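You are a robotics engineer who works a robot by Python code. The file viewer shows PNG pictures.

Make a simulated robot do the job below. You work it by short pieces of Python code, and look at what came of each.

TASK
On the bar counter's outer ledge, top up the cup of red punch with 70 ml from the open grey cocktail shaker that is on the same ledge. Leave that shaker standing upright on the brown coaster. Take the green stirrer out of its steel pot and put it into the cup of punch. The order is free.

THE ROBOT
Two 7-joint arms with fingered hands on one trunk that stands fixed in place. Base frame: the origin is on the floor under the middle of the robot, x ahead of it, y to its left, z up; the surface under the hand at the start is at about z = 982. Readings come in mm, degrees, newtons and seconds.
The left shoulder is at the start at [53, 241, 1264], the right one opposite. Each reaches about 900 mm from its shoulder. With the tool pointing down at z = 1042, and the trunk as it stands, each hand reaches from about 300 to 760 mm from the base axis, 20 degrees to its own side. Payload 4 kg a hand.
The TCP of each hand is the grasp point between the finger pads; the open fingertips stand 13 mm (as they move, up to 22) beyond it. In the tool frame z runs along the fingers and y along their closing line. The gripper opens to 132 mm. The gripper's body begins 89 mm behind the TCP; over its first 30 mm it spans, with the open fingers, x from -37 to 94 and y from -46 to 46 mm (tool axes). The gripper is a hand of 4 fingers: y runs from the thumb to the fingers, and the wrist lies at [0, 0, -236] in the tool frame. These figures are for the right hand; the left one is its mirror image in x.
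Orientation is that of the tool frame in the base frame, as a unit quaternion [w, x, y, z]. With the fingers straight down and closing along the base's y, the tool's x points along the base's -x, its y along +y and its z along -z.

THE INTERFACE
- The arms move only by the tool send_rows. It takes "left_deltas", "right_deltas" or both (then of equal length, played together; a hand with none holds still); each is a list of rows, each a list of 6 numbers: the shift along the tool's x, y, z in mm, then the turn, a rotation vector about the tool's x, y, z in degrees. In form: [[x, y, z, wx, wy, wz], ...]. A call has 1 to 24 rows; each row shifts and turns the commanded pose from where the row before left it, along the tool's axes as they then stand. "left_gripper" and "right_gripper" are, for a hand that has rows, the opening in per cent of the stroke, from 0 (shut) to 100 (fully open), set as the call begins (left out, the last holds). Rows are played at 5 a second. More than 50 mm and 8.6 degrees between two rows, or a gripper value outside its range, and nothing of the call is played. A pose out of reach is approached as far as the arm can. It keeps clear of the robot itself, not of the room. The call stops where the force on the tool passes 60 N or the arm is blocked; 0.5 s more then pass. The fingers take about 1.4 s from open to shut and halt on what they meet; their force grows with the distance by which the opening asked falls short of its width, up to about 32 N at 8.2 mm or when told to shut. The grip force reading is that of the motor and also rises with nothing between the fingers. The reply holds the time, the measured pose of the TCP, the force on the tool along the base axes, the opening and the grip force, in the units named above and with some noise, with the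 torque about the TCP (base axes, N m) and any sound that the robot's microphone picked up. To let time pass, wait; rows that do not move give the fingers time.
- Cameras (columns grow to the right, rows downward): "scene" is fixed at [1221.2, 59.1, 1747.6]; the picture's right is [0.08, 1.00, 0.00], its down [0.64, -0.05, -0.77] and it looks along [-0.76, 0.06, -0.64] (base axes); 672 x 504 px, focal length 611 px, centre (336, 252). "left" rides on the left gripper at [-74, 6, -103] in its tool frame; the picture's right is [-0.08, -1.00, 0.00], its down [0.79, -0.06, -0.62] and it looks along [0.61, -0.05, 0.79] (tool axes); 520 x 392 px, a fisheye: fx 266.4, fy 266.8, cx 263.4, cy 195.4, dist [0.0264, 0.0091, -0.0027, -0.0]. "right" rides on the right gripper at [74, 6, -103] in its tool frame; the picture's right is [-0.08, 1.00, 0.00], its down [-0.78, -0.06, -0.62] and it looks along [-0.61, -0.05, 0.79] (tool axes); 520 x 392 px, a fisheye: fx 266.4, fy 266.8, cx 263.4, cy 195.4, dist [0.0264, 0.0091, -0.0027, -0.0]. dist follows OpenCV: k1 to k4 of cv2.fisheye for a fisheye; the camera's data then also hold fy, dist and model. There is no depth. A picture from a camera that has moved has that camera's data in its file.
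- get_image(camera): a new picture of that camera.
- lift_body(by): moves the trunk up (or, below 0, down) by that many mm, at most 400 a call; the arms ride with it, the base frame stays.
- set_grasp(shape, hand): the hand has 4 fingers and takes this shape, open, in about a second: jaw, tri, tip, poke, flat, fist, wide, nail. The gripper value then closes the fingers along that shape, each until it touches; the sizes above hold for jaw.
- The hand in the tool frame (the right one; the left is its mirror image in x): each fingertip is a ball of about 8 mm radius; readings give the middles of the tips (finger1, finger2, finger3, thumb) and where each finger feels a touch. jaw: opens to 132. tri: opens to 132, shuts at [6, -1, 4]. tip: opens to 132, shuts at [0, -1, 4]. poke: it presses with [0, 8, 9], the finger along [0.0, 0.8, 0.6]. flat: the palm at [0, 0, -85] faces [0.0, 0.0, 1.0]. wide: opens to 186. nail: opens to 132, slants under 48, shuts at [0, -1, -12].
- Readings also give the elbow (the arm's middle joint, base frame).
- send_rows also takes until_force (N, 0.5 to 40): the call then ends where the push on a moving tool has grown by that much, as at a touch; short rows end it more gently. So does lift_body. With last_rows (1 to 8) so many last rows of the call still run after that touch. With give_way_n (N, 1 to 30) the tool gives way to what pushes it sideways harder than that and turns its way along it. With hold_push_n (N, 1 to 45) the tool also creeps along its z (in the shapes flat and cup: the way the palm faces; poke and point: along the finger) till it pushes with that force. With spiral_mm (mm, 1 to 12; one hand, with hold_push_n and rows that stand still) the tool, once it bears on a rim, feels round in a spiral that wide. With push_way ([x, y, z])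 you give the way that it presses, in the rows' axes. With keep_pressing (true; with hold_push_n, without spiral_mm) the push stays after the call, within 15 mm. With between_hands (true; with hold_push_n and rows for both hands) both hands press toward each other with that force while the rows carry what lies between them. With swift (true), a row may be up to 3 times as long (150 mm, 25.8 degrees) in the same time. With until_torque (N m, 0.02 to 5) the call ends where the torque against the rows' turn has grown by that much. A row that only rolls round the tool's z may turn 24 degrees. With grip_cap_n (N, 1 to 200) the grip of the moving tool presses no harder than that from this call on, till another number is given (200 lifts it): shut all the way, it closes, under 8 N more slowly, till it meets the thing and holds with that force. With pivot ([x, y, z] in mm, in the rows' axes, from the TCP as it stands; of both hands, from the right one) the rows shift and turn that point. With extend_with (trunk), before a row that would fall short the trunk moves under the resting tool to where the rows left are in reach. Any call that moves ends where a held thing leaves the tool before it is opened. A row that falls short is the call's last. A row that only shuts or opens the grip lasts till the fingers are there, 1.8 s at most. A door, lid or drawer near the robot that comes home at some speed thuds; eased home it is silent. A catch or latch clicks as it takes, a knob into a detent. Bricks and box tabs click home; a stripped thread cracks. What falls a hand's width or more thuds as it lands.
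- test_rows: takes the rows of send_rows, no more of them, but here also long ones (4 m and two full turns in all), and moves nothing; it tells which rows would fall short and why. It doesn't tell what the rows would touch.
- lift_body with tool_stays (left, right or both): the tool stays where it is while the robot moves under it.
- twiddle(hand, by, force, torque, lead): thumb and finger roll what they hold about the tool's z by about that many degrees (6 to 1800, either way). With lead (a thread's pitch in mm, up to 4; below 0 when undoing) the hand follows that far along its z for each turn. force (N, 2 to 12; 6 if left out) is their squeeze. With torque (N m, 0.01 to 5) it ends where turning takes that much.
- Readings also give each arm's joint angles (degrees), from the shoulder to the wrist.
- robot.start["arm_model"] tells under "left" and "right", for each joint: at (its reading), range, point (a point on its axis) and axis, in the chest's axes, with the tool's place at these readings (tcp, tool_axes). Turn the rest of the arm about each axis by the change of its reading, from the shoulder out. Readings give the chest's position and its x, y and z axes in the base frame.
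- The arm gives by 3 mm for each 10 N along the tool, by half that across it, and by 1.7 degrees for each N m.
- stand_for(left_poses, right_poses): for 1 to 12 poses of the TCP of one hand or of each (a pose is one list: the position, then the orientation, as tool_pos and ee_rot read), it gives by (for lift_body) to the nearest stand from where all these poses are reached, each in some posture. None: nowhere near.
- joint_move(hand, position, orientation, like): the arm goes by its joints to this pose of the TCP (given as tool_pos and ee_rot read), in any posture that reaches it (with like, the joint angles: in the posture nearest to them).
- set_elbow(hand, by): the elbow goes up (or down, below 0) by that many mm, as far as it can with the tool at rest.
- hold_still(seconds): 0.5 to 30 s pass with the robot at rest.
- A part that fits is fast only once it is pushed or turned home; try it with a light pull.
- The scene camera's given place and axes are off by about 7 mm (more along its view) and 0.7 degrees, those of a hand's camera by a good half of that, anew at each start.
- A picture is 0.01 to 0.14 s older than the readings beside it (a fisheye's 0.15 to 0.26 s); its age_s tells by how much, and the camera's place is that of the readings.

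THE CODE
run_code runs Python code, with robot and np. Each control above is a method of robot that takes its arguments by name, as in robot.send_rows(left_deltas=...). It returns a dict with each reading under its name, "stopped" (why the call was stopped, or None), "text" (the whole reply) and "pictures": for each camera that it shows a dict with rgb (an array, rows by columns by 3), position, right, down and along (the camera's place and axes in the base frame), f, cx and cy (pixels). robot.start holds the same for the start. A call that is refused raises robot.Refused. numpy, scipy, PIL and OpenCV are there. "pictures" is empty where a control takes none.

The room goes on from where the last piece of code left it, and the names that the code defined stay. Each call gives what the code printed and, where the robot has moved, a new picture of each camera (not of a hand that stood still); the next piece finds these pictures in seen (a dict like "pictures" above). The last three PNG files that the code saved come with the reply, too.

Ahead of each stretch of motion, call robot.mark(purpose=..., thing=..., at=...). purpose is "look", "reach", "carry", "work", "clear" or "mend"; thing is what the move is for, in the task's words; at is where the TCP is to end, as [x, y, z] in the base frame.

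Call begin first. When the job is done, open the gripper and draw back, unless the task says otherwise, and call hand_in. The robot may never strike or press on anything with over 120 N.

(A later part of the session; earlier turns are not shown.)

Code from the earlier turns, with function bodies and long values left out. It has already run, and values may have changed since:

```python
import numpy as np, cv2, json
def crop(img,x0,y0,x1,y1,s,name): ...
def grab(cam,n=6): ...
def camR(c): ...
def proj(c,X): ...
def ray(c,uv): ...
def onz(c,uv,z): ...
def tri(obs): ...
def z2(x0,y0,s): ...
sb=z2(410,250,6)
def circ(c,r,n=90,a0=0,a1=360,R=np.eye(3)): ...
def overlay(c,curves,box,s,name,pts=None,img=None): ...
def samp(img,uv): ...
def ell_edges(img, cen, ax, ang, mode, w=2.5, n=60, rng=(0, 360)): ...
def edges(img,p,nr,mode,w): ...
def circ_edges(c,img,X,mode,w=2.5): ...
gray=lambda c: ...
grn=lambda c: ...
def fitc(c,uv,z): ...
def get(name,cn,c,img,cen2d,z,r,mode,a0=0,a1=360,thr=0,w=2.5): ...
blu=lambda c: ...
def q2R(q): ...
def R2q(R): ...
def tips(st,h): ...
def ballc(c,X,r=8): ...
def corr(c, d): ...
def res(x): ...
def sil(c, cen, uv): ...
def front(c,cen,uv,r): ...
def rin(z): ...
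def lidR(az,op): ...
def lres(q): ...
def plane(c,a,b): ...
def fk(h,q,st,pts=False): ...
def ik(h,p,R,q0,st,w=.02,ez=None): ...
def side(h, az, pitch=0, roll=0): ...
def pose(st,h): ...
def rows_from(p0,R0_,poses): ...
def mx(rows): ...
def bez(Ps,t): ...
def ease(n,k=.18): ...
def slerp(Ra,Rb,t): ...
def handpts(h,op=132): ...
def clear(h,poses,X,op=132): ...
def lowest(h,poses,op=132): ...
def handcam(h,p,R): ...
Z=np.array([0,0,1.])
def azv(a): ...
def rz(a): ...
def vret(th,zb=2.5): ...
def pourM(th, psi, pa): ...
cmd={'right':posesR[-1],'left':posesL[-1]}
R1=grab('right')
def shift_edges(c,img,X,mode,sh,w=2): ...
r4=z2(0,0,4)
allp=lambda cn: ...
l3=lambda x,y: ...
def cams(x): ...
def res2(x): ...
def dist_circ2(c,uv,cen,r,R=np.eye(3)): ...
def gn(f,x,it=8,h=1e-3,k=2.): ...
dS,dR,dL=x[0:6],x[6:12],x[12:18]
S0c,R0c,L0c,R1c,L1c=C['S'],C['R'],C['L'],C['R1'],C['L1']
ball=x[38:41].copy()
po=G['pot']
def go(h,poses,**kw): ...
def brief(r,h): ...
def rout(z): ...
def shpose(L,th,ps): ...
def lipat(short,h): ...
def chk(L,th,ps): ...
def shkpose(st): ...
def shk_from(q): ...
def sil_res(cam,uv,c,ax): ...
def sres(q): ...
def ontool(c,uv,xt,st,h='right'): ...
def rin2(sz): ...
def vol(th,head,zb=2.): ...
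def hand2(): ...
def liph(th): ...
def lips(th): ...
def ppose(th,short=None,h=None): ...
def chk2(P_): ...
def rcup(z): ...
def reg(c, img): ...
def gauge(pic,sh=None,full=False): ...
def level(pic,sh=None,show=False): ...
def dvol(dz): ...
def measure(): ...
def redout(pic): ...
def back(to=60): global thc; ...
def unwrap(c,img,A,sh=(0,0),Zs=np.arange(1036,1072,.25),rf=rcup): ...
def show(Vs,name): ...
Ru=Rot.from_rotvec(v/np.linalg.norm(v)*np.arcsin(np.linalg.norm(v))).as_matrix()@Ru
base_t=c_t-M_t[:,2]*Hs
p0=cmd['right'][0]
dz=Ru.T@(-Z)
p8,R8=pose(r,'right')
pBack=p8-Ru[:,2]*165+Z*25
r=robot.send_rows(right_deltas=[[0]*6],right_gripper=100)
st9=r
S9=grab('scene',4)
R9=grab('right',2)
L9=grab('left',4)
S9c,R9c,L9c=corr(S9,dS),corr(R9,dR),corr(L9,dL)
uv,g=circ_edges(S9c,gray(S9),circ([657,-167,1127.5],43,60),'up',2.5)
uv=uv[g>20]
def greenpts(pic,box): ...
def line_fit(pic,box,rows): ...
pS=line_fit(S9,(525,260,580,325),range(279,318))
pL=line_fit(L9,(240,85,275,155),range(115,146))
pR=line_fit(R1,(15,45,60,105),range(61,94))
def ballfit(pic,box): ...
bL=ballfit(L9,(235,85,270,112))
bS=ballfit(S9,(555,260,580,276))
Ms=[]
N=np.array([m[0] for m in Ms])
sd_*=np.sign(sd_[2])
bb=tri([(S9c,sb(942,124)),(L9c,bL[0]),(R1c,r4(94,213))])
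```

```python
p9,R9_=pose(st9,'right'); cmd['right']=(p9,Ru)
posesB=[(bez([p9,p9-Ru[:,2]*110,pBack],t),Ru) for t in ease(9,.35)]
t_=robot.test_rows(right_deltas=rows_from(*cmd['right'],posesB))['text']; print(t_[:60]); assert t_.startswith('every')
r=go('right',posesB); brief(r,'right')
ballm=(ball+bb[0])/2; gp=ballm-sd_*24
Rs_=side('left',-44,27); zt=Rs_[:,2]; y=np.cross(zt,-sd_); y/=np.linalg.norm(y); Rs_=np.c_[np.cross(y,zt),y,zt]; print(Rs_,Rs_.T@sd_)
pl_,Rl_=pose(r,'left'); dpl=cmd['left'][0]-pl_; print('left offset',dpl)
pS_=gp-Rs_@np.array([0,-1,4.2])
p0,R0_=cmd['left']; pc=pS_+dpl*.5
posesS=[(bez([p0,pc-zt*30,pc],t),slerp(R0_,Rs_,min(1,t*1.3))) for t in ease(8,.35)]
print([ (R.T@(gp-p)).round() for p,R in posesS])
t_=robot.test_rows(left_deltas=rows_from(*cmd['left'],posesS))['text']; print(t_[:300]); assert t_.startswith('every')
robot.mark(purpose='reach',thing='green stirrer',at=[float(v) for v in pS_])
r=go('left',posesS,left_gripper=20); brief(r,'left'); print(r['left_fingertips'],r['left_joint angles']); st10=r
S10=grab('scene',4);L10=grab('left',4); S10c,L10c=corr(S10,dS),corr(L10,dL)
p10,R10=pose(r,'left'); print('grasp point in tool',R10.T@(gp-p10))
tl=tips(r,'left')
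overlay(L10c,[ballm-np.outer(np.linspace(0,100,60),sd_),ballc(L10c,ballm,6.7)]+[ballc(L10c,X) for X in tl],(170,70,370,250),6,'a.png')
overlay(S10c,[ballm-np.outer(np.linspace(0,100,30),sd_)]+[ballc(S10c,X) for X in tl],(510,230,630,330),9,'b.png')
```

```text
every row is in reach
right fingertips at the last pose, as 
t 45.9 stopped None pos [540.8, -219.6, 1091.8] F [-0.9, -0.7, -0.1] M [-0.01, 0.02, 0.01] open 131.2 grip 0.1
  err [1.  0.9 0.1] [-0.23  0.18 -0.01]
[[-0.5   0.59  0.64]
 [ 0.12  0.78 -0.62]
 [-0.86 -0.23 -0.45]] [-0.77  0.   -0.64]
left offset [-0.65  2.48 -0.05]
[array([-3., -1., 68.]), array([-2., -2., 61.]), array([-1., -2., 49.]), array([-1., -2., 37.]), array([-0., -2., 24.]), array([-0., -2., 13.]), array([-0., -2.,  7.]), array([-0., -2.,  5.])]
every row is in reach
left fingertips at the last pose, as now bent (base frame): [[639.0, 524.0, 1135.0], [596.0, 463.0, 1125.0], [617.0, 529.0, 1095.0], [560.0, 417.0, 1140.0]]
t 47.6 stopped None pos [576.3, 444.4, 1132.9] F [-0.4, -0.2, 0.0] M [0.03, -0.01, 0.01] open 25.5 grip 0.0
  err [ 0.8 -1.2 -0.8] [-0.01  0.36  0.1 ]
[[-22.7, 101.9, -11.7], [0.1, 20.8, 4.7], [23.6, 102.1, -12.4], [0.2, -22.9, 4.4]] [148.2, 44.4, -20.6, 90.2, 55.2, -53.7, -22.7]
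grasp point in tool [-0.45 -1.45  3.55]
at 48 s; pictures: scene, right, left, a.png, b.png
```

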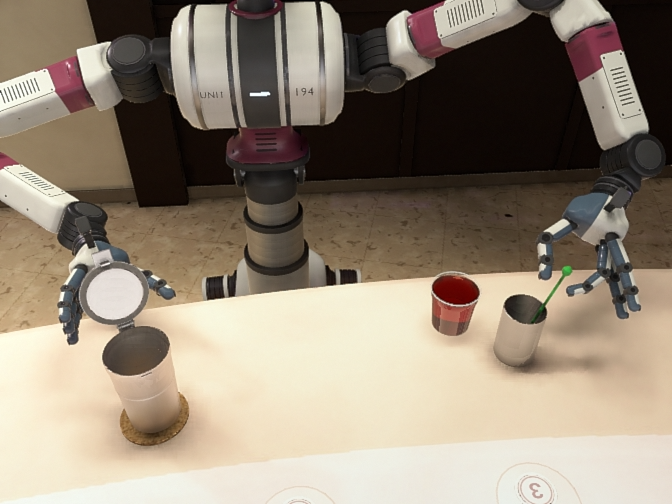

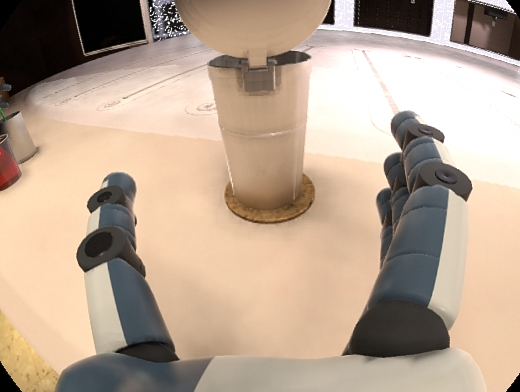

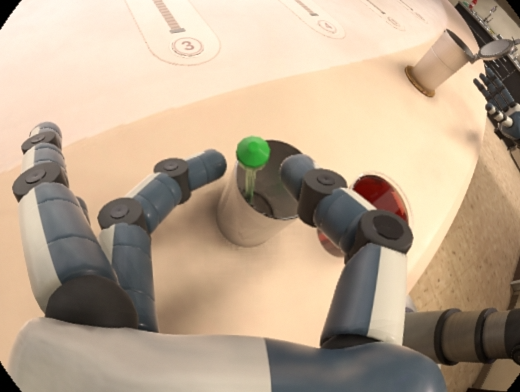

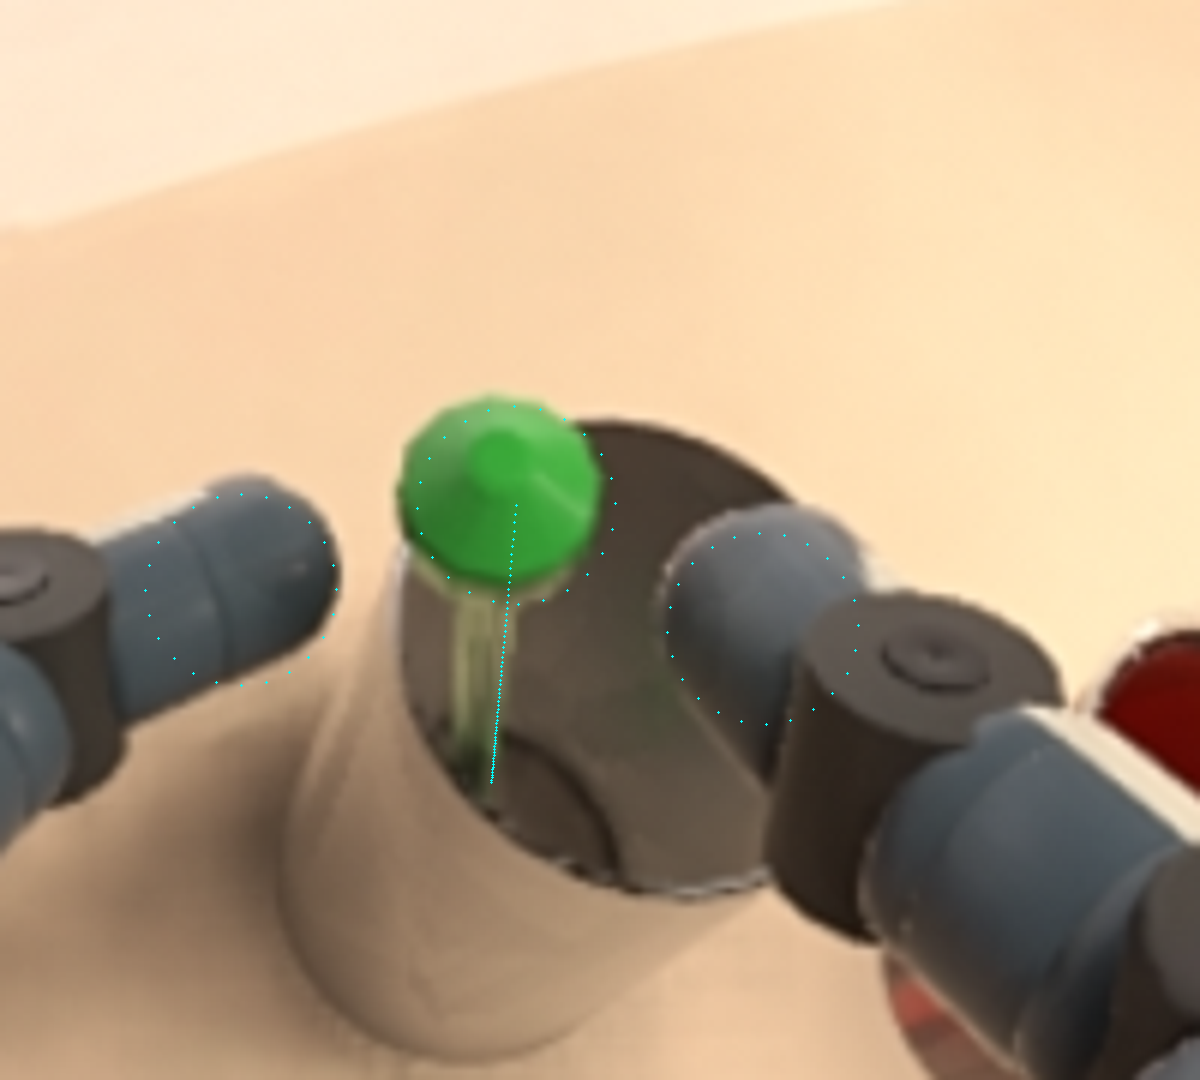

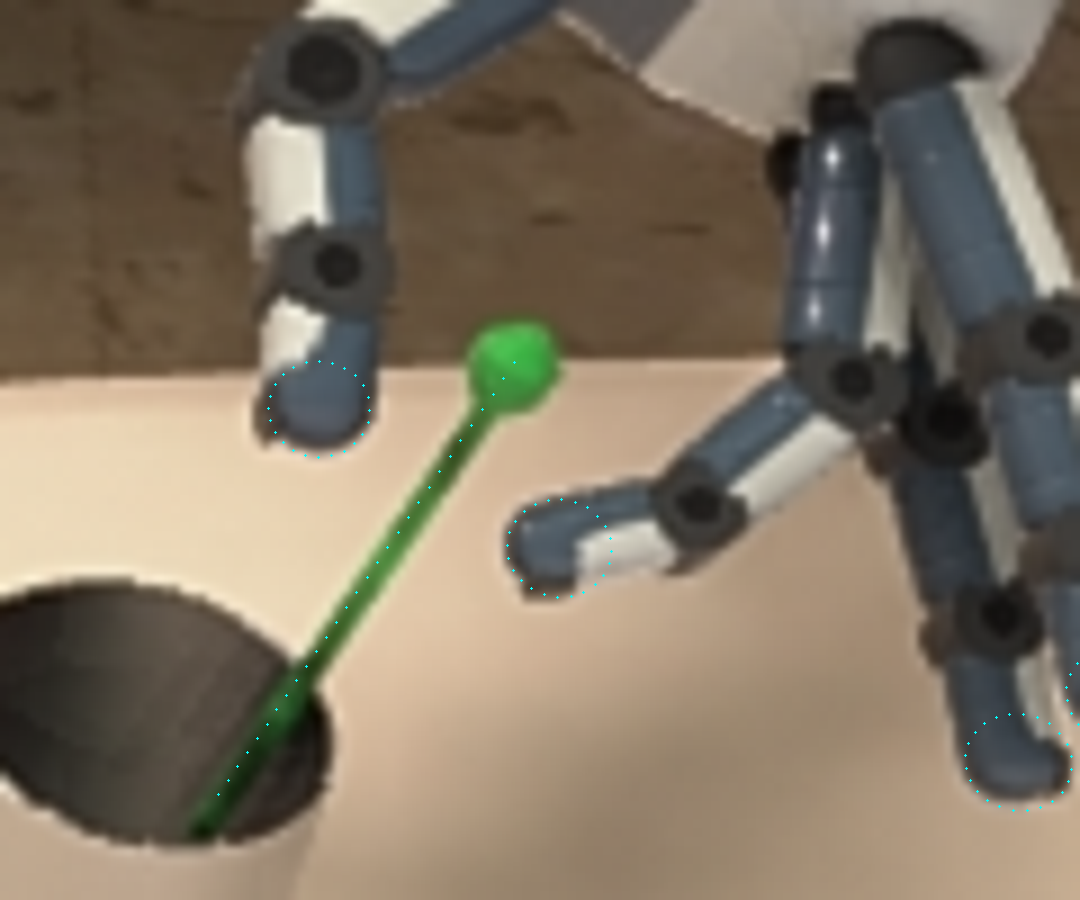

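```python
r=robot.send_rows(left_deltas=[[0]*6],left_gripper=0,grip_cap_n=7.5); brief(r,'left'); print(r.get('left_touch'),r['left_fingertips']); st11=r
S11=grab('scene',4);L11=grab('left',4); S11c,L11c=corr(S11,dS),corr(L11,dL)
tl=tips(r,'left')
overlay(L11c,[ballm-np.outer(np.linspace(0,100,60),sd_),ballc(L11c,ballm,6.7)]+[ballc(L11c,X) for X in tl],(170,70,370,250),6,'a.png')
overlay(S11c,[ballm-np.outer(np.linspace(0,100,30),sd_)]+[ballc(S11c,X) for X in tl],(510,230,630,330),9,'b.png')
```

```text
t 49.3 stopped None pos [576.3, 444.3, 1133.0] F [0.5, 0.1, -0.4] M [0.0, 0.0, 0.0] open 0.0 grip 7.3
  err [ 0.8 -1.3 -0.7] [-0.01  0.18  0.01]
None [[-22.7, 96.3, -7.5], [-0.2, 3.3, 4.1], [23.0, 96.0, -7.3], [0.5, -9.7, 2.6]]
at 49 s; pictures: scene, left, a.png, b.png
```

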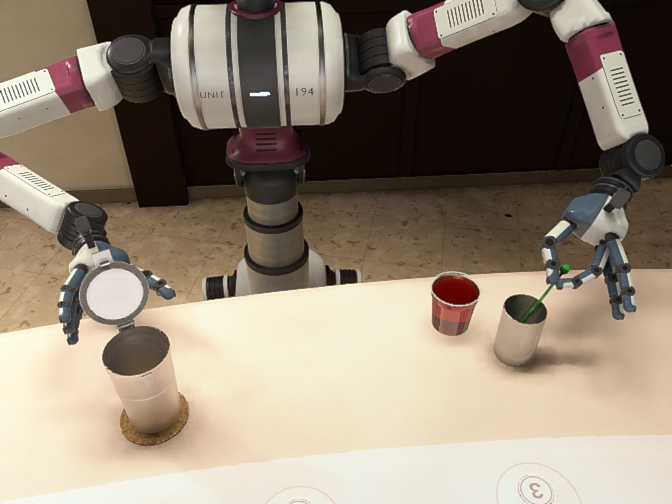

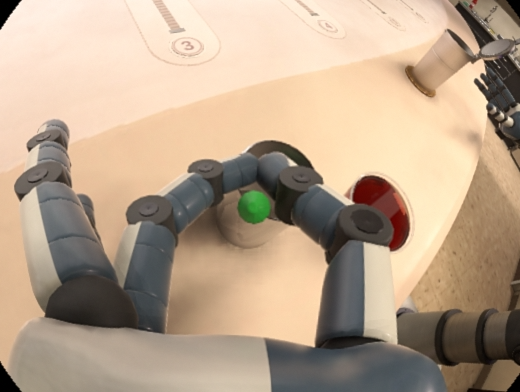

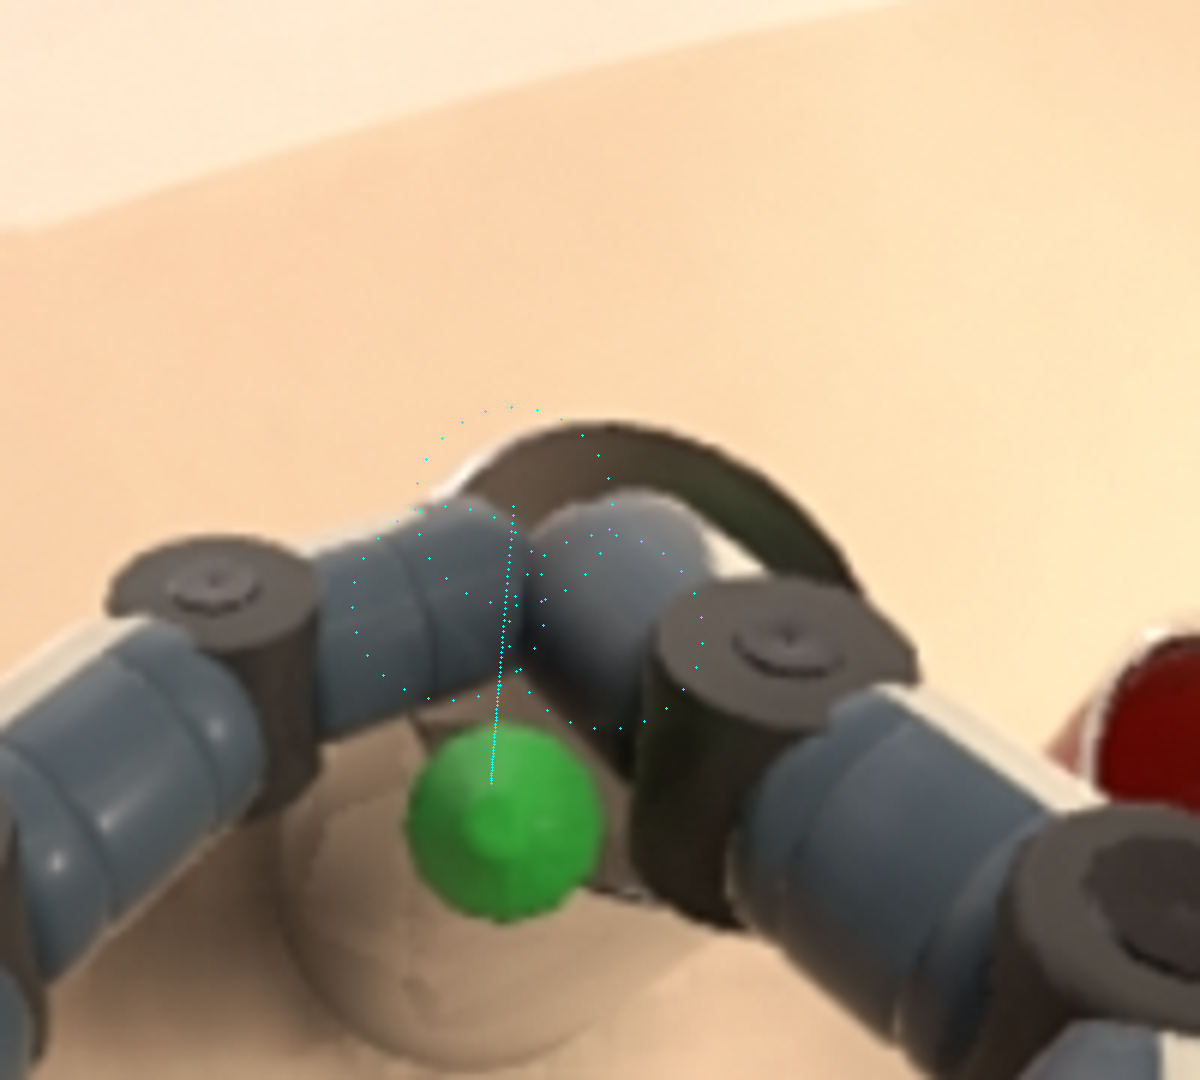

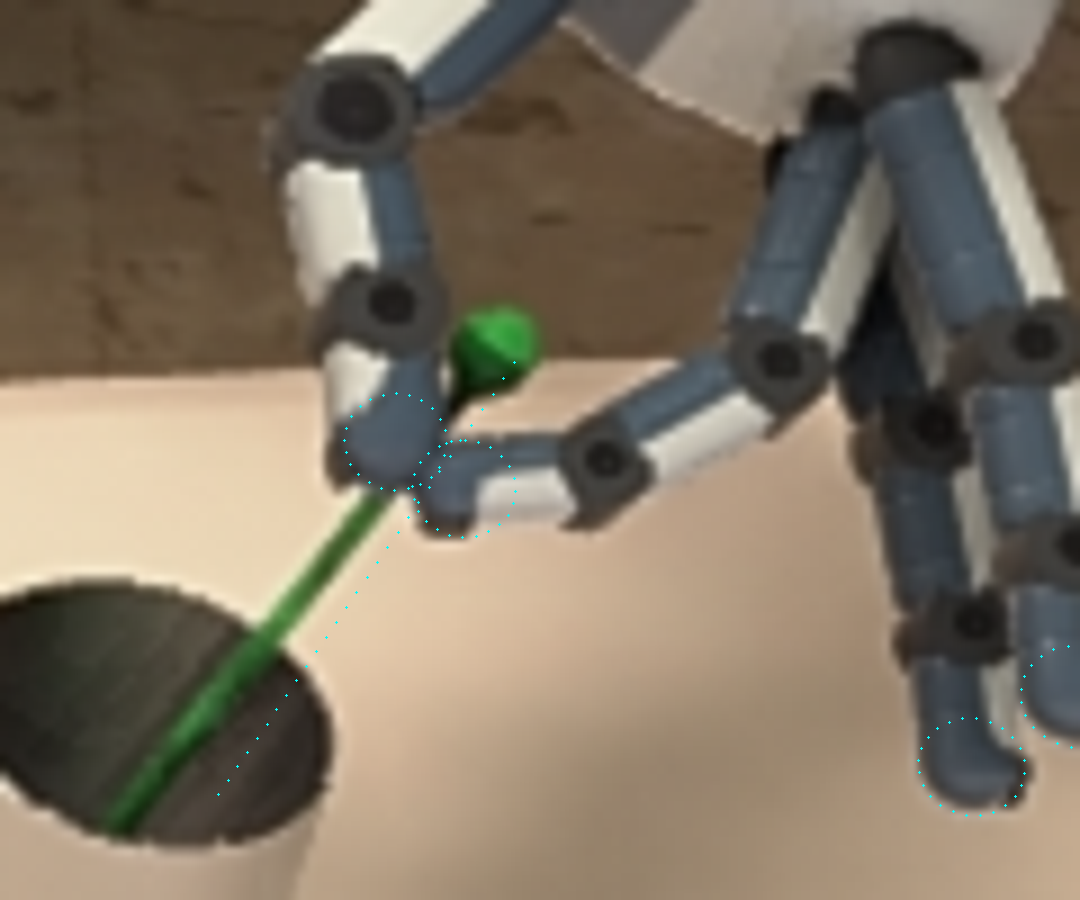

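```python
S11=grab('scene',8);L11=grab('left',6);R11=grab('right',6); S11c,L11c,R11c=corr(S11,dS),corr(L11,dL),corr(R11,dR)
a6=z2(170,70,6); b9=z2(510,230,9)
bL=ballfit(L11,(230,185,280,230)); print(bL)
bb=tri([(S11c,b9(497,348)),(L11c,bL[0])]); print(bb); ball2=bb[0]
pS=line_fit(S11,(515,280,565,325),range(287,320)); d=ray(S11c,pS); n=np.linalg.svd(d)[2][-1]; print('ball off plane',n@(ball2-S11c['position']))
# shaft passes the rim inside, 2.3 mm from it
aa=np.radians(np.arange(60,200,.5)); Xr=np.c_[po[0]+29.8*np.cos(aa),po[1]+29.8*np.sin(aa),po[2]+0*aa]; e=(Xr-S11c['position'])@n; i=np.where(np.diff(np.sign(e))!=0)[0]
for k in i:
    u=ball2-Xr[k]; u/=np.linalg.norm(u); print(np.degrees(aa[k]),Xr[k],u,np.degrees(np.arccos(u[2])),np.degrees(np.arctan2(u[1],u[0])),'foot',ball2-u*176, np.linalg.norm((ball2-u*176-po[:3])[:2]))
crop(R11['rgb'],0,70,60,170,10,'a.png'); crop(S11['rgb'],490,230,630,370,7,'b.png'); crop(L11['rgb'],200,130,330,260,8,'c.png')
print(tri([(S11c,b9(497,348)),(L11c,bL[0])])[0],np.linalg.norm(ball2-L11c['position'])*bL[1]/266.6)
```

```text
(array([254.5 , 206.84]), np.float64(16.5356642513047))
(array([ 560.46,  455.28, 1142.46]), [array([0.3, 0.2]), array([1.2, 0.2])])
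ball off plane -0.23993108456482062
116.5 [ 566.53  425.77 1082.37] [-0.09  0.44  0.89] 26.625385385121717 101.62714202172793 foot [576.35 378.02 985.12] 21.367681412515843
[ 560.46  455.28 1142.46] 6.982754754264206
at 49 s; pictures: a.png, b.png, c.png
```

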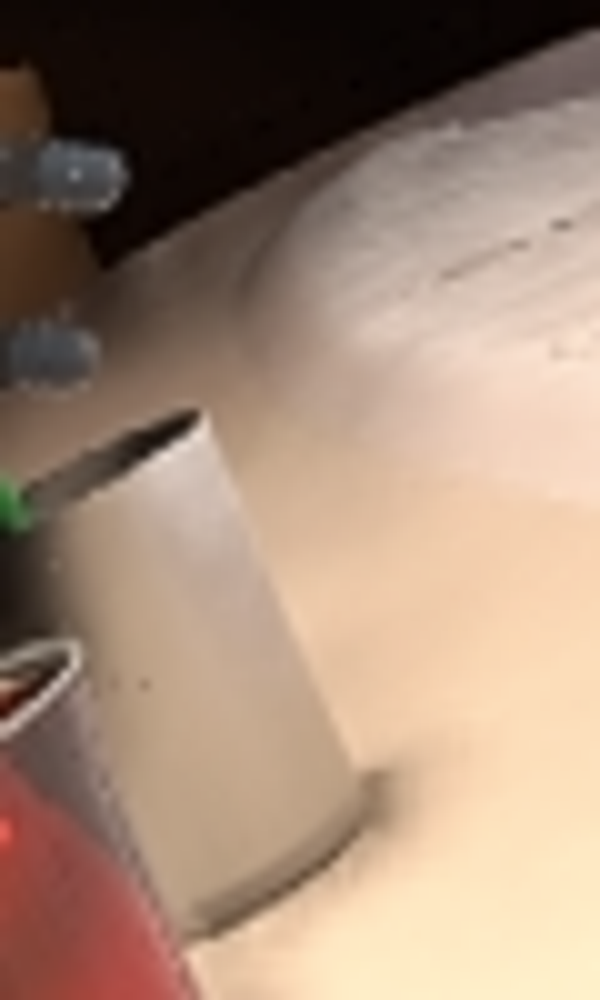

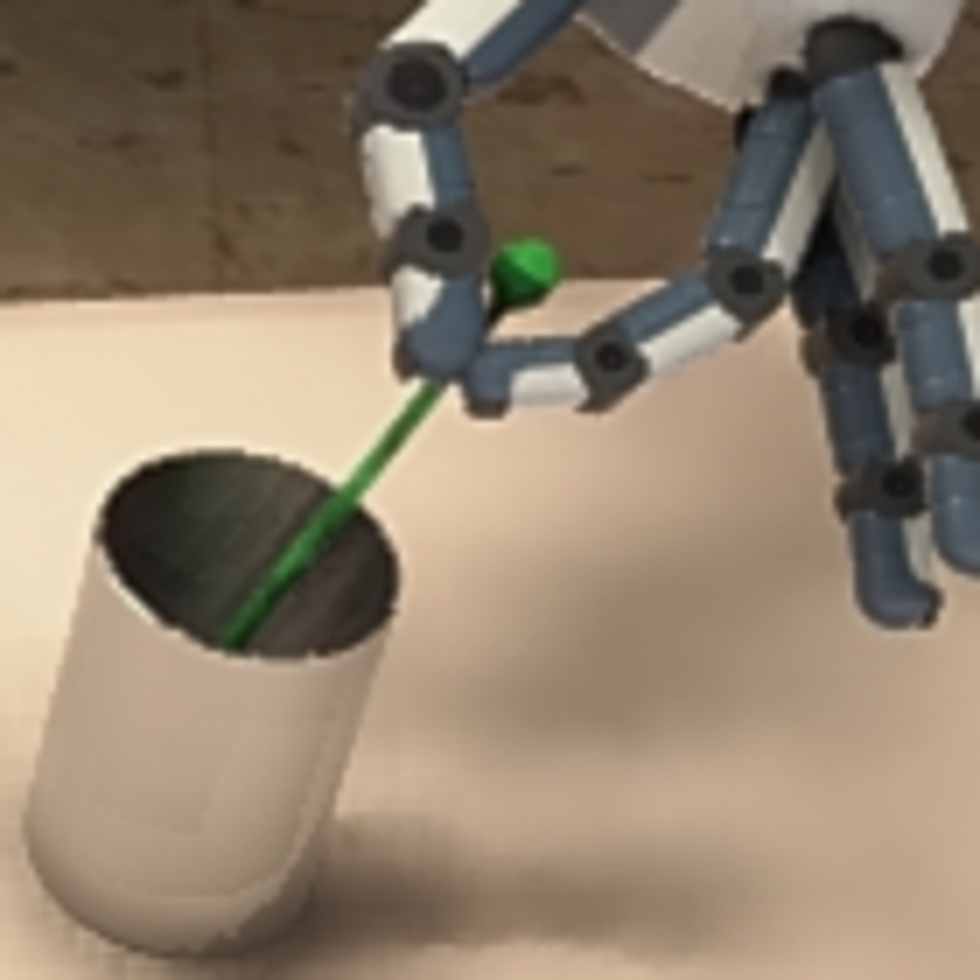

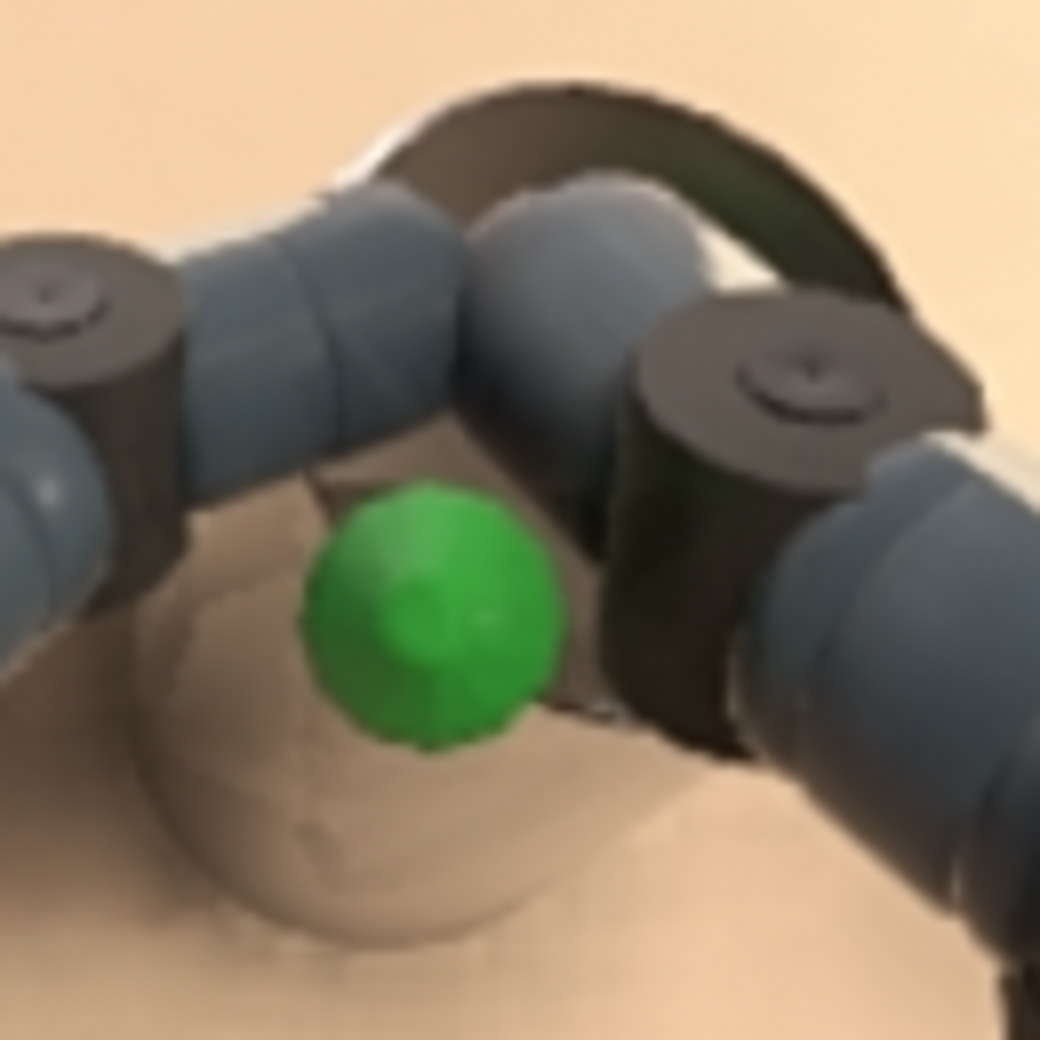

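```python
u2=np.array([-0.09,0.44,0.89]); k=i[0]; u2=ball2-Xr[k]; u2/=np.linalg.norm(u2)
pinch_px=np.array([253.5,167.5]); Pt=ontool(L10c,[pinch_px],0,st10,'left')[0]; print('pinch point, tool',Pt)
# ball on the left camera's ray
d=ray(L11c,bL[0])[0]; ball2=L11c['position']+d*((ball2-L11c['position'])@d); gp2=ball2-u2*26
Rs2=side('left',-64,18); zt=Rs2[:,2]; y=np.cross(zt,-u2); y/=np.linalg.norm(y); Rs2=np.c_[np.cross(y,zt),y,zt]; print(Rs2,Rs2.T@u2)
p11,R11_=pose(st11,'left'); dpl=cmd['left'][0]-p11
pS2=gp2-Rs2@Pt; p0,R0_=cmd['left']; pc=pS2+dpl
poses=[(p0+(pc-p0)*t,slerp(R0_,Rs2,t)) for t in ease(6,.4)]
for p,R in poses:
    o=R.T@(ball2-(p-dpl)); a=R.T@u2; print((o-a*o[0]/a[0]).round(1),o.round(1))
t_=robot.test_rows(left_deltas=rows_from(*cmd['left'],poses))['text']; print(t_[:300]); assert t_.startswith('every')
robot.mark(purpose='mend',thing='green stirrer',at=[float(v) for v in pS2])
r=go('left',poses,left_gripper=13); brief(r,'left'); print(r['left_fingertips'],r['left_joint angles']); st12=r
S12=grab('scene',4);L12=grab('left',4); S12c,L12c=corr(S12,dS),corr(L12,dL)
overlay(L12c,[ball2-np.outer(np.arange(0,100,2),u2),ballc(L12c,ball2,6.9)],(200,120,310,210),12,'a.png',pts=[pinch_px,proj(L12c,gp2)[0]])
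tl=tips(r,'left'); overlay(S12c,[ball2-np.outer(np.linspace(0,100,30),u2)]+[ballc(S12c,X) for X in tl],(500,230,620,330),9,'b.png')
```

```text
pinch point, tool [ 0.   -0.81  7.89]
[[-0.27  0.87  0.42]
 [ 0.21  0.48 -0.85]
 [-0.94 -0.15 -0.31]] [-0.72 -0.   -0.69]
[  0.   -2.8 -20.4] [ -0.2  -2.8 -20.6]
[ -0.   -3.9 -14.8] [ -3.8  -3.5 -18.8]
[ 0.  -4.2 -6.1] [ -9.3  -3.7 -15.7]
[ 0.  -2.9  1.9] [-14.7  -2.6 -12.6]
[ 0.  -1.4  6.5] [-17.8  -1.3 -10.7]
[ 0.  -0.8  7.9] [-18.8  -0.8 -10. ]
every row is in reach
left fingertips at the last pose, as now bent (base frame): [[647.0, 498.0, 1132.0], [564.0, 449.0, 1121.0], [634.0, 507.0, 1089.0], [553.0, 444.0, 1123.0]]
t 51.0 stopped None pos [560.3, 451.7, 1123.1] F [0.7, 0.0, 0.4] M [-0.03, -0.04, 0.03] open 15.8 grip 0.0
  err [ 0.5 -1.   1. ] [-0.42  0.27 -0.17]
[[-22.6, 97.9, -7.8], [0.8, 16.2, 4.7], [22.3, 98.1, -8.2], [-0.2, -17.8, 4.4]] [129.0, 51.6, -7.0, 66.9, 44.6, -81.4, -28.3]
at 51 s; pictures: scene, left, a.png, b.png
```

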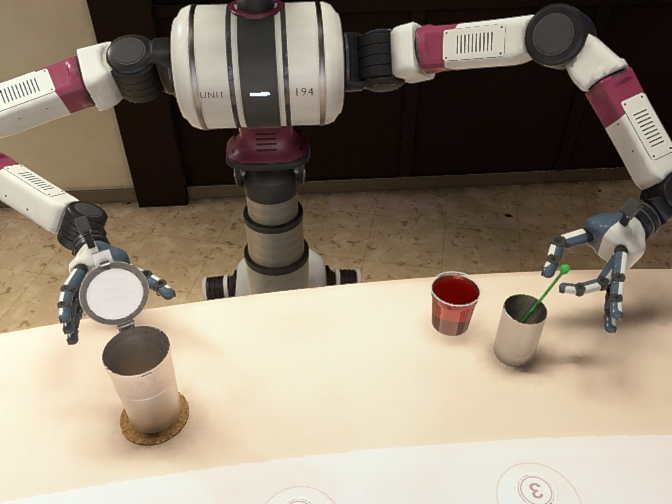

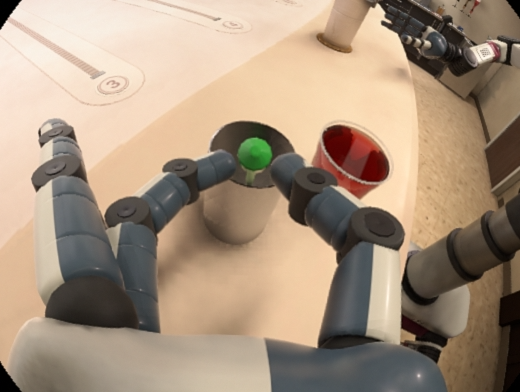

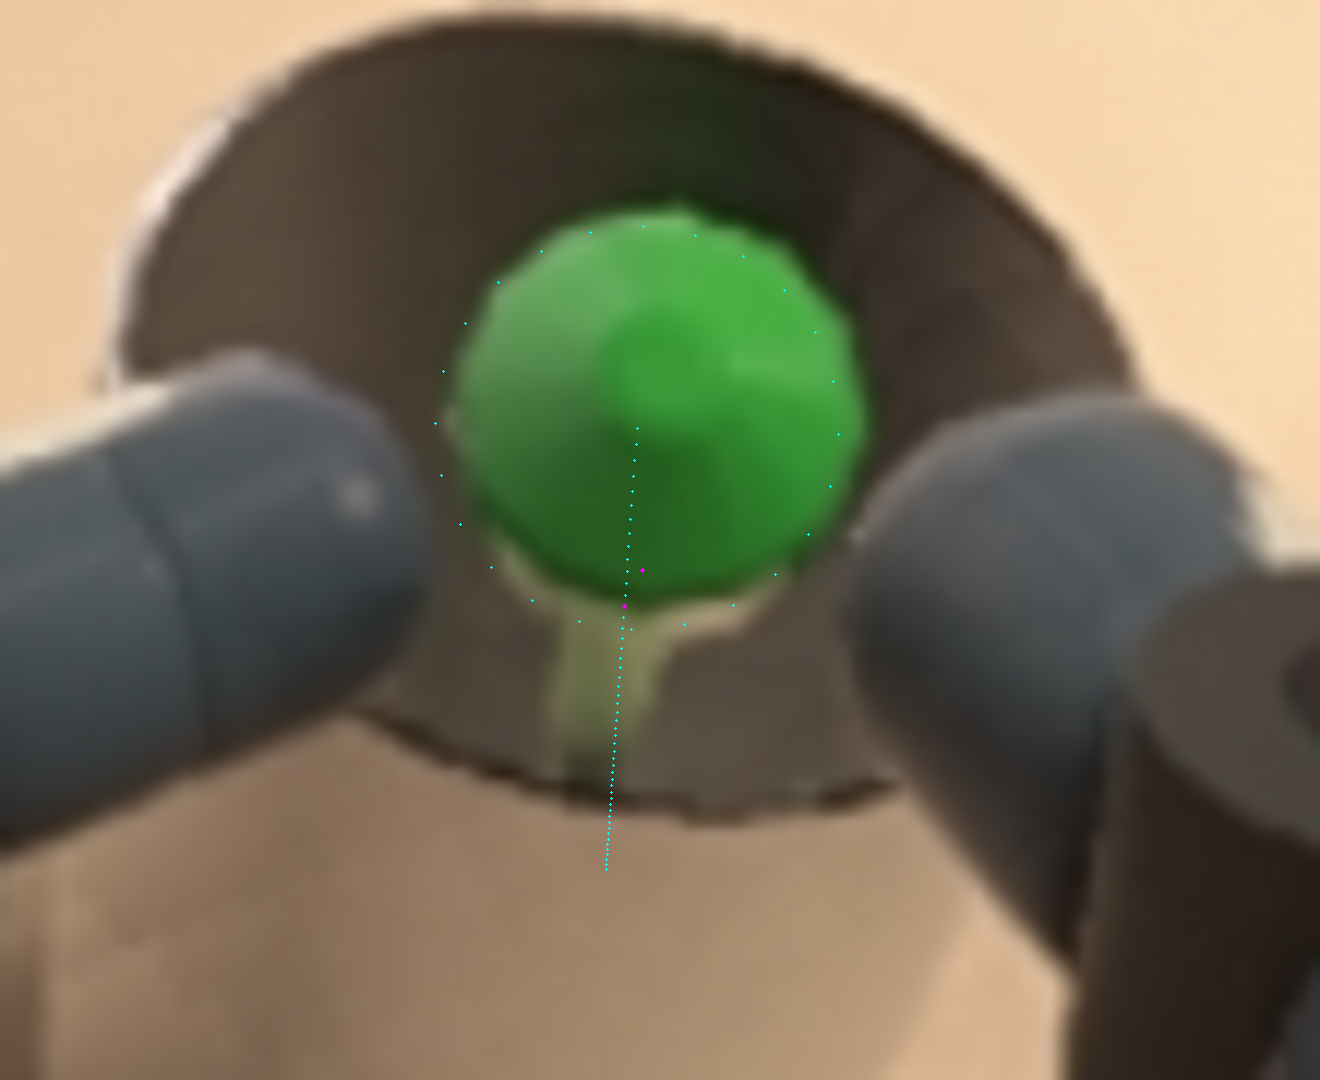

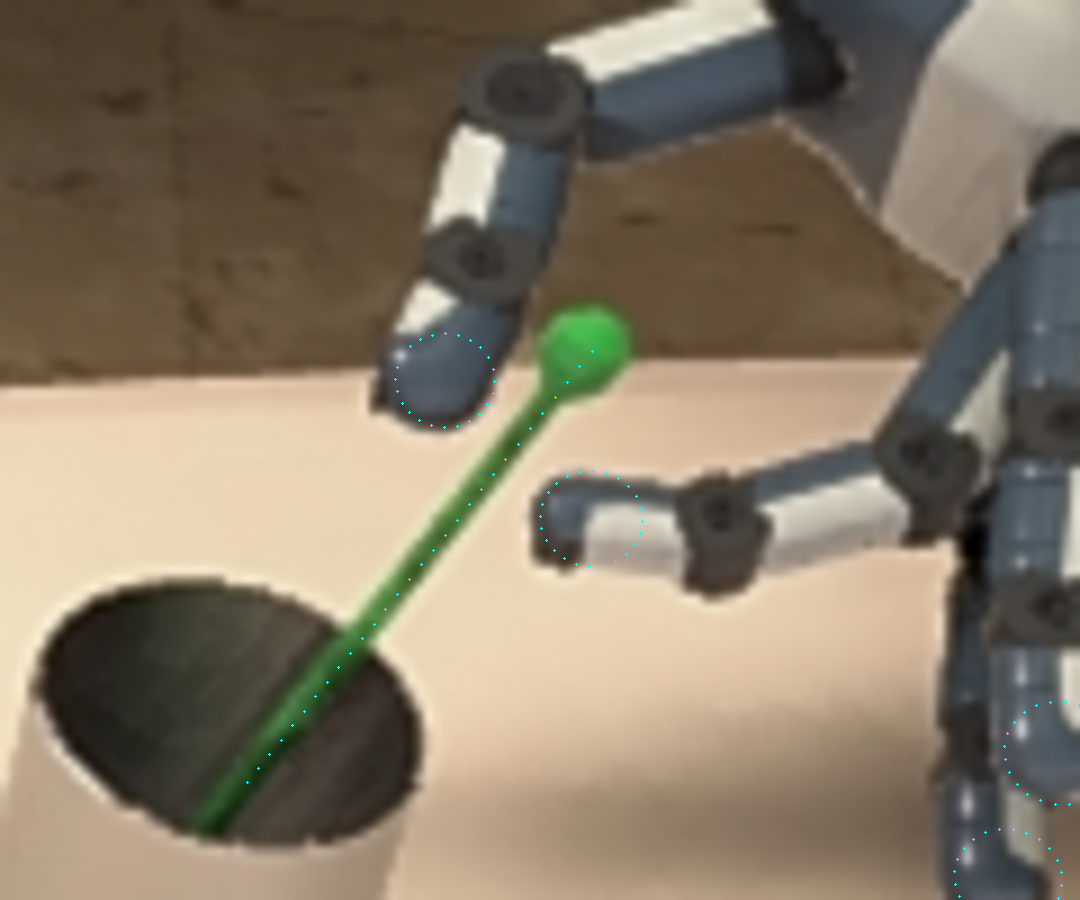

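```python
p0,R0_=cmd['left']; pc=p0+R0_@np.array([1.03,.55,-1.08])
r=go('left',[(pc,R0_),(pc,R0_)],left_gripper=7); brief(r,'left'); print(r['left_fingertips']); st13=r
S13=grab('scene',4);L13=grab('left',4); S13c,L13c=corr(S13,dS),corr(L13,dL)
print(pose(st13,'left')[1].T@(pose(st13,'left')[0]-pose(st12,'left')[0]))
overlay(L13c,[ball2-np.outer(np.arange(0,100,2),u2),ballc(L13c,ball2,6.9)],(200,120,310,210),12,'a.png',pts=[pinch_px,proj(L13c,gp2)[0]])
tl=tips(r,'left'); overlay(S13c,[ball2-np.outer(np.linspace(0,100,30),u2)]+[ballc(S13c,X) for X in tl],(500,230,620,330),9,'b.png')
```

```text
t 51.9 stopped None pos [559.4, 452.6, 1122.3] F [-0.4, 0.2, 0.5] M [0.02, -0.02, -0.01] open 10.5 grip 0.0
  err [-0.1 -1.5  0.9] [-0.38  0.32 -0.13]
[[-22.6, 102.0, -11.7], [0.4, 11.8, 3.8], [22.8, 102.0, -11.6], [-0.3, -14.4, 3.5]]
[ 1.18 -0.23 -0.9 ]
at 52 s; pictures: scene, left, a.png, b.png
```

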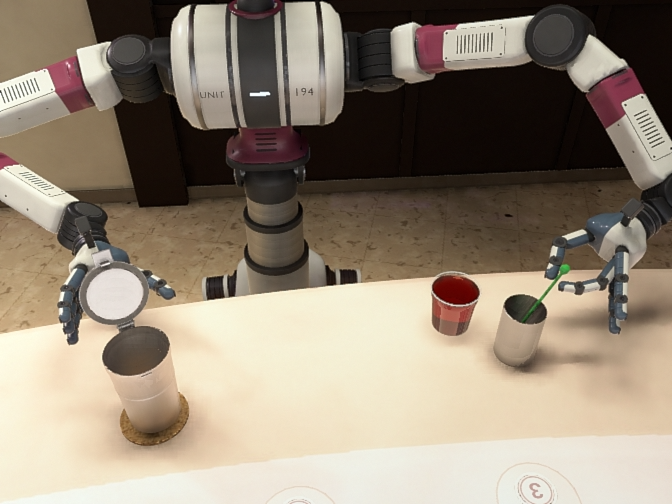

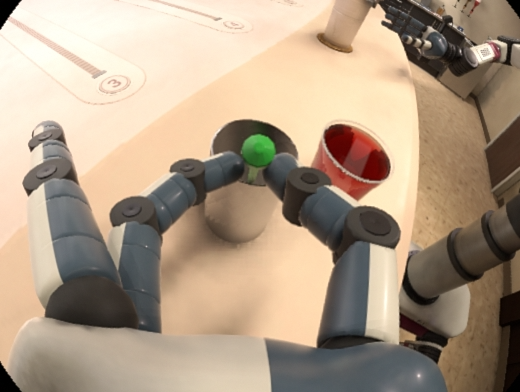

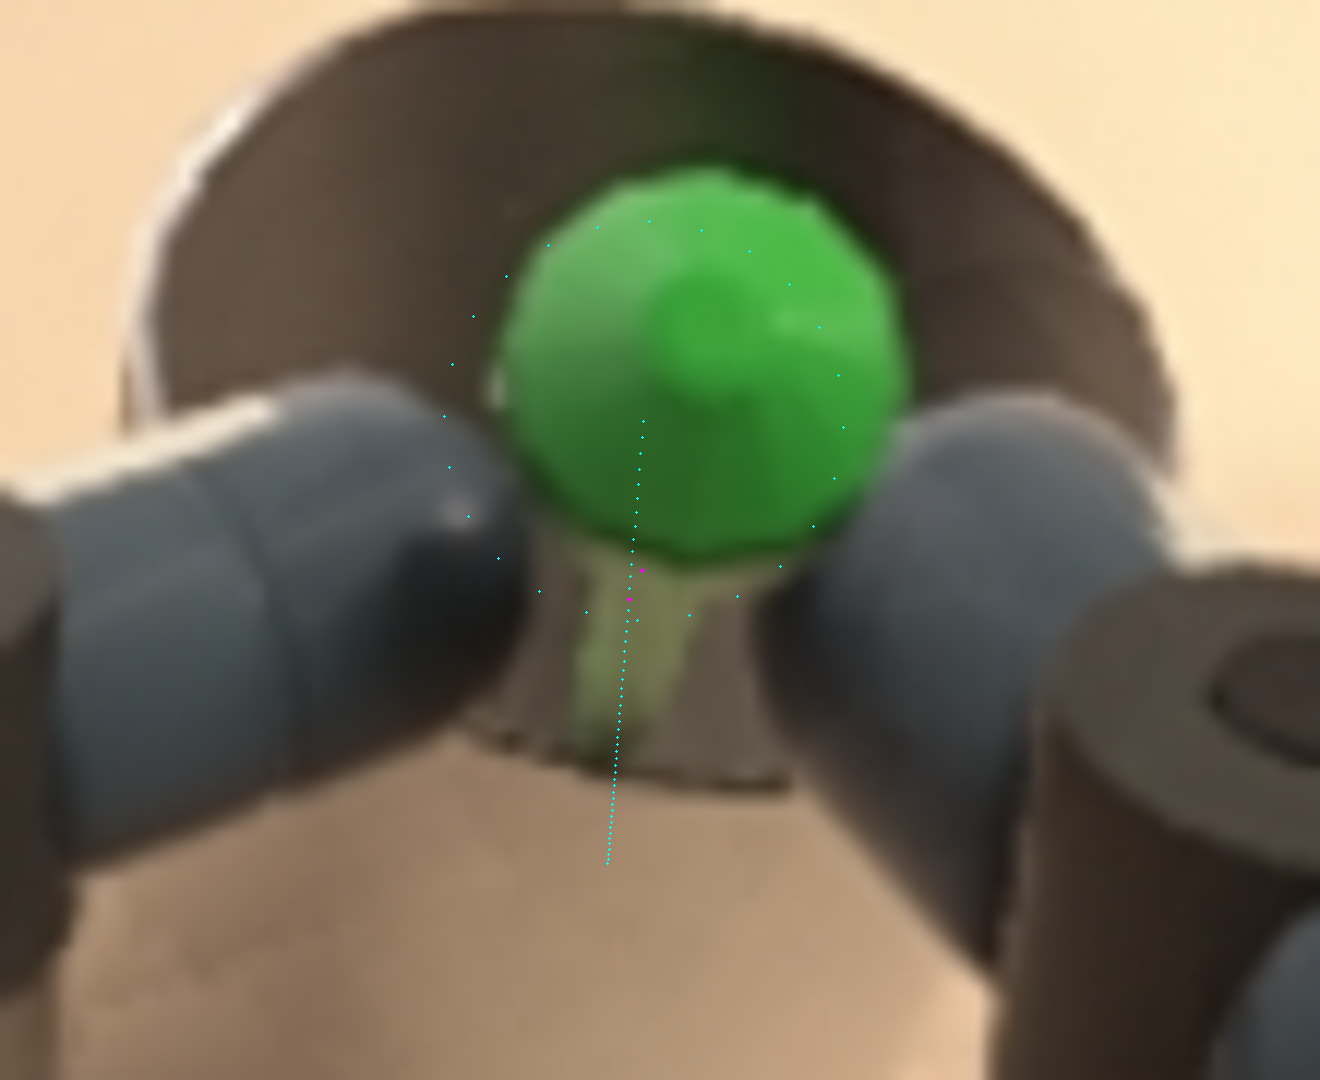

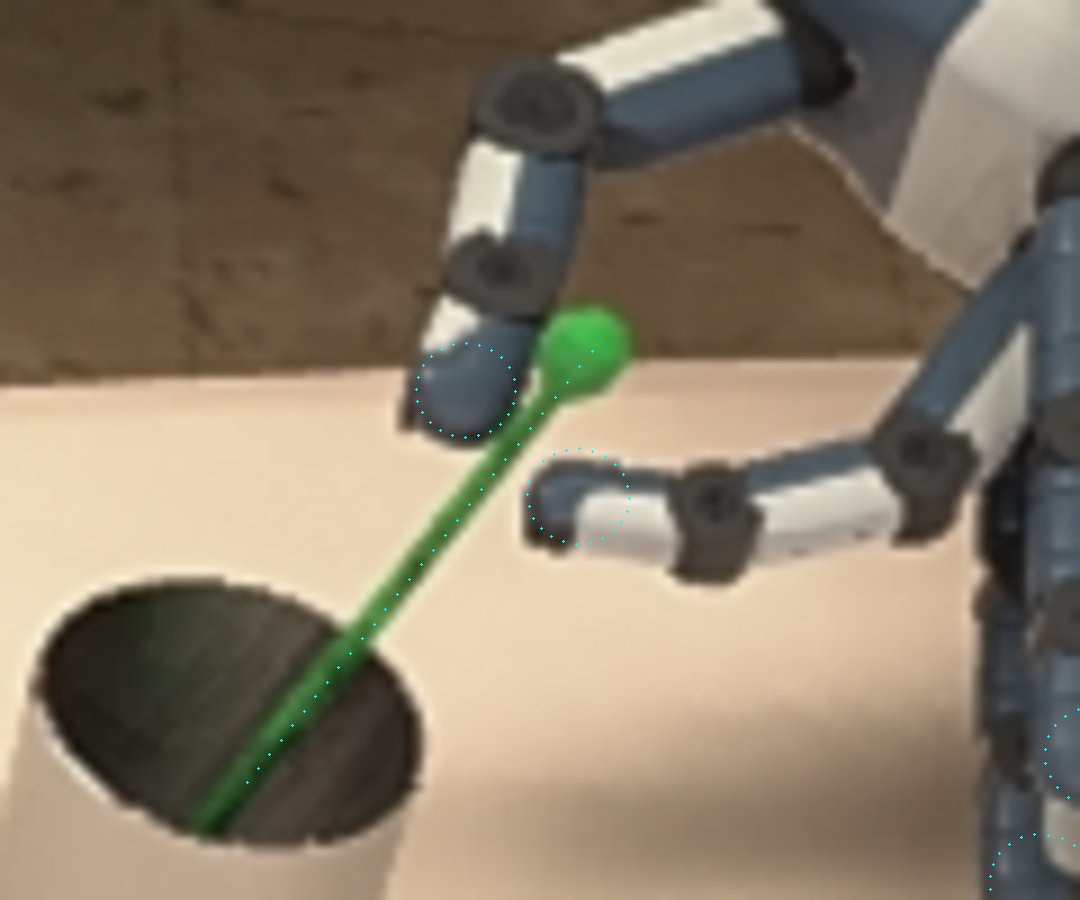

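```python
a12=z2(200,120,12)
def shaft_off(c,st,ballpx,rimpx,fin,thb,Lrim):
    p,R=pose(st,'left'); o=c['position']
    B=o+ray(c,ballpx)[0]*np.linalg.norm(ball2-o)
    d=ray(c,rimpx)[0]; w=B-o; t=w@d+np.sqrt(Lrim**2-(w@w-(w@d)**2)); Q_=o+d*t; a=(B-Q_)/Lrim
    F=p+R@ontool(c,[fin],0,st,'left')[0]; T=p+R@ontool(c,[thb],0,st,'left')[0]; y=(F-T)/np.linalg.norm(F-T); m=(F+T)/2+y*.35
    n=np.cross(a,y); n/=np.linalg.norm(n); n*=np.sign(n@R[:,2]); X=B-a*((B-m)@a)
    return 'ahead %.2f, toward finger %.2f, under ball %.1f, skew %.1f deg, tips %.1f apart'%((X-m)@n,(X-m)@y,(B-m)@a,np.degrees(np.arcsin(a@y)),np.linalg.norm(F-T)),R.T@a,R.T@n
def capfit(pts):
    P_=np.array(pts,float); A=np.c_[2*P_,np.ones(len(P_))]; s_=np.linalg.lstsq(A,(P_**2).sum(1),rcond=None)[0]; return s_[:2],np.sqrt(s_[2]+s_[:2]@s_[:2])
f13=capfit([(345,372),(420,392),(490,450),(525,520),(530,590),(505,660),(450,718)]); t13=capfit([(1020,392),(940,408),(800,540),(757,620),(770,710)]); print(f13,t13)
f12=capfit([(245,352),(320,372),(390,430),(425,495),(433,560),(410,635),(350,700)]); t12=capfit([(1110,392),(1020,402),(930,450),(868,520),(847,600),(860,700)]); print(f12,t12)
Lr=np.linalg.norm(ball2-Xr[k])
print(shaft_off(L13c,st13,a12(703,365),a12(612,745),a12(335,565),a12(970,612),Lr))
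print(shaft_off(L12c,st12,a12(657,412),a12(596,775),a12(236,552),a12(1063,608),Lr))
b_=ball2; ball2=ballm; print(shaft_off(L10c,st10,a6(500,490),a6(476,775),a6(245,567),a6(770,608),76)); ball2=b_
crop(L13['rgb'],215,125,300,200,14,'a.png')
```

```text
(array([339.14, 564.1 ]), np.float64(190.91758588239827)) (array([1030.94,  661.09]), np.float64(268.35328108967053))
(array([239.98, 545.03]), np.float64(191.49855116773958)) (array([1079.85,  625.5 ]), np.float64(233.44760478075864))
('ahead 1.21, toward finger -0.41, under ball 26.9, skew -2.7 deg, tips 27.2 apart', array([-0.73, -0.04, -0.68]), array([-0.68, -0.01,  0.73]))
('ahead -0.52, toward finger 0.57, under ball 25.1, skew -1.6 deg, tips 34.9 apart', array([-0.73, -0.03, -0.68]), array([-0.68,  0.  ,  0.73]))
('ahead -3.81, toward finger 0.94, under ball 27.2, skew -1.3 deg, tips 44.9 apart', array([-0.81, -0.01, -0.59]), array([-0.59, -0.01,  0.81]))
at 52 s; pictures: a.png
```

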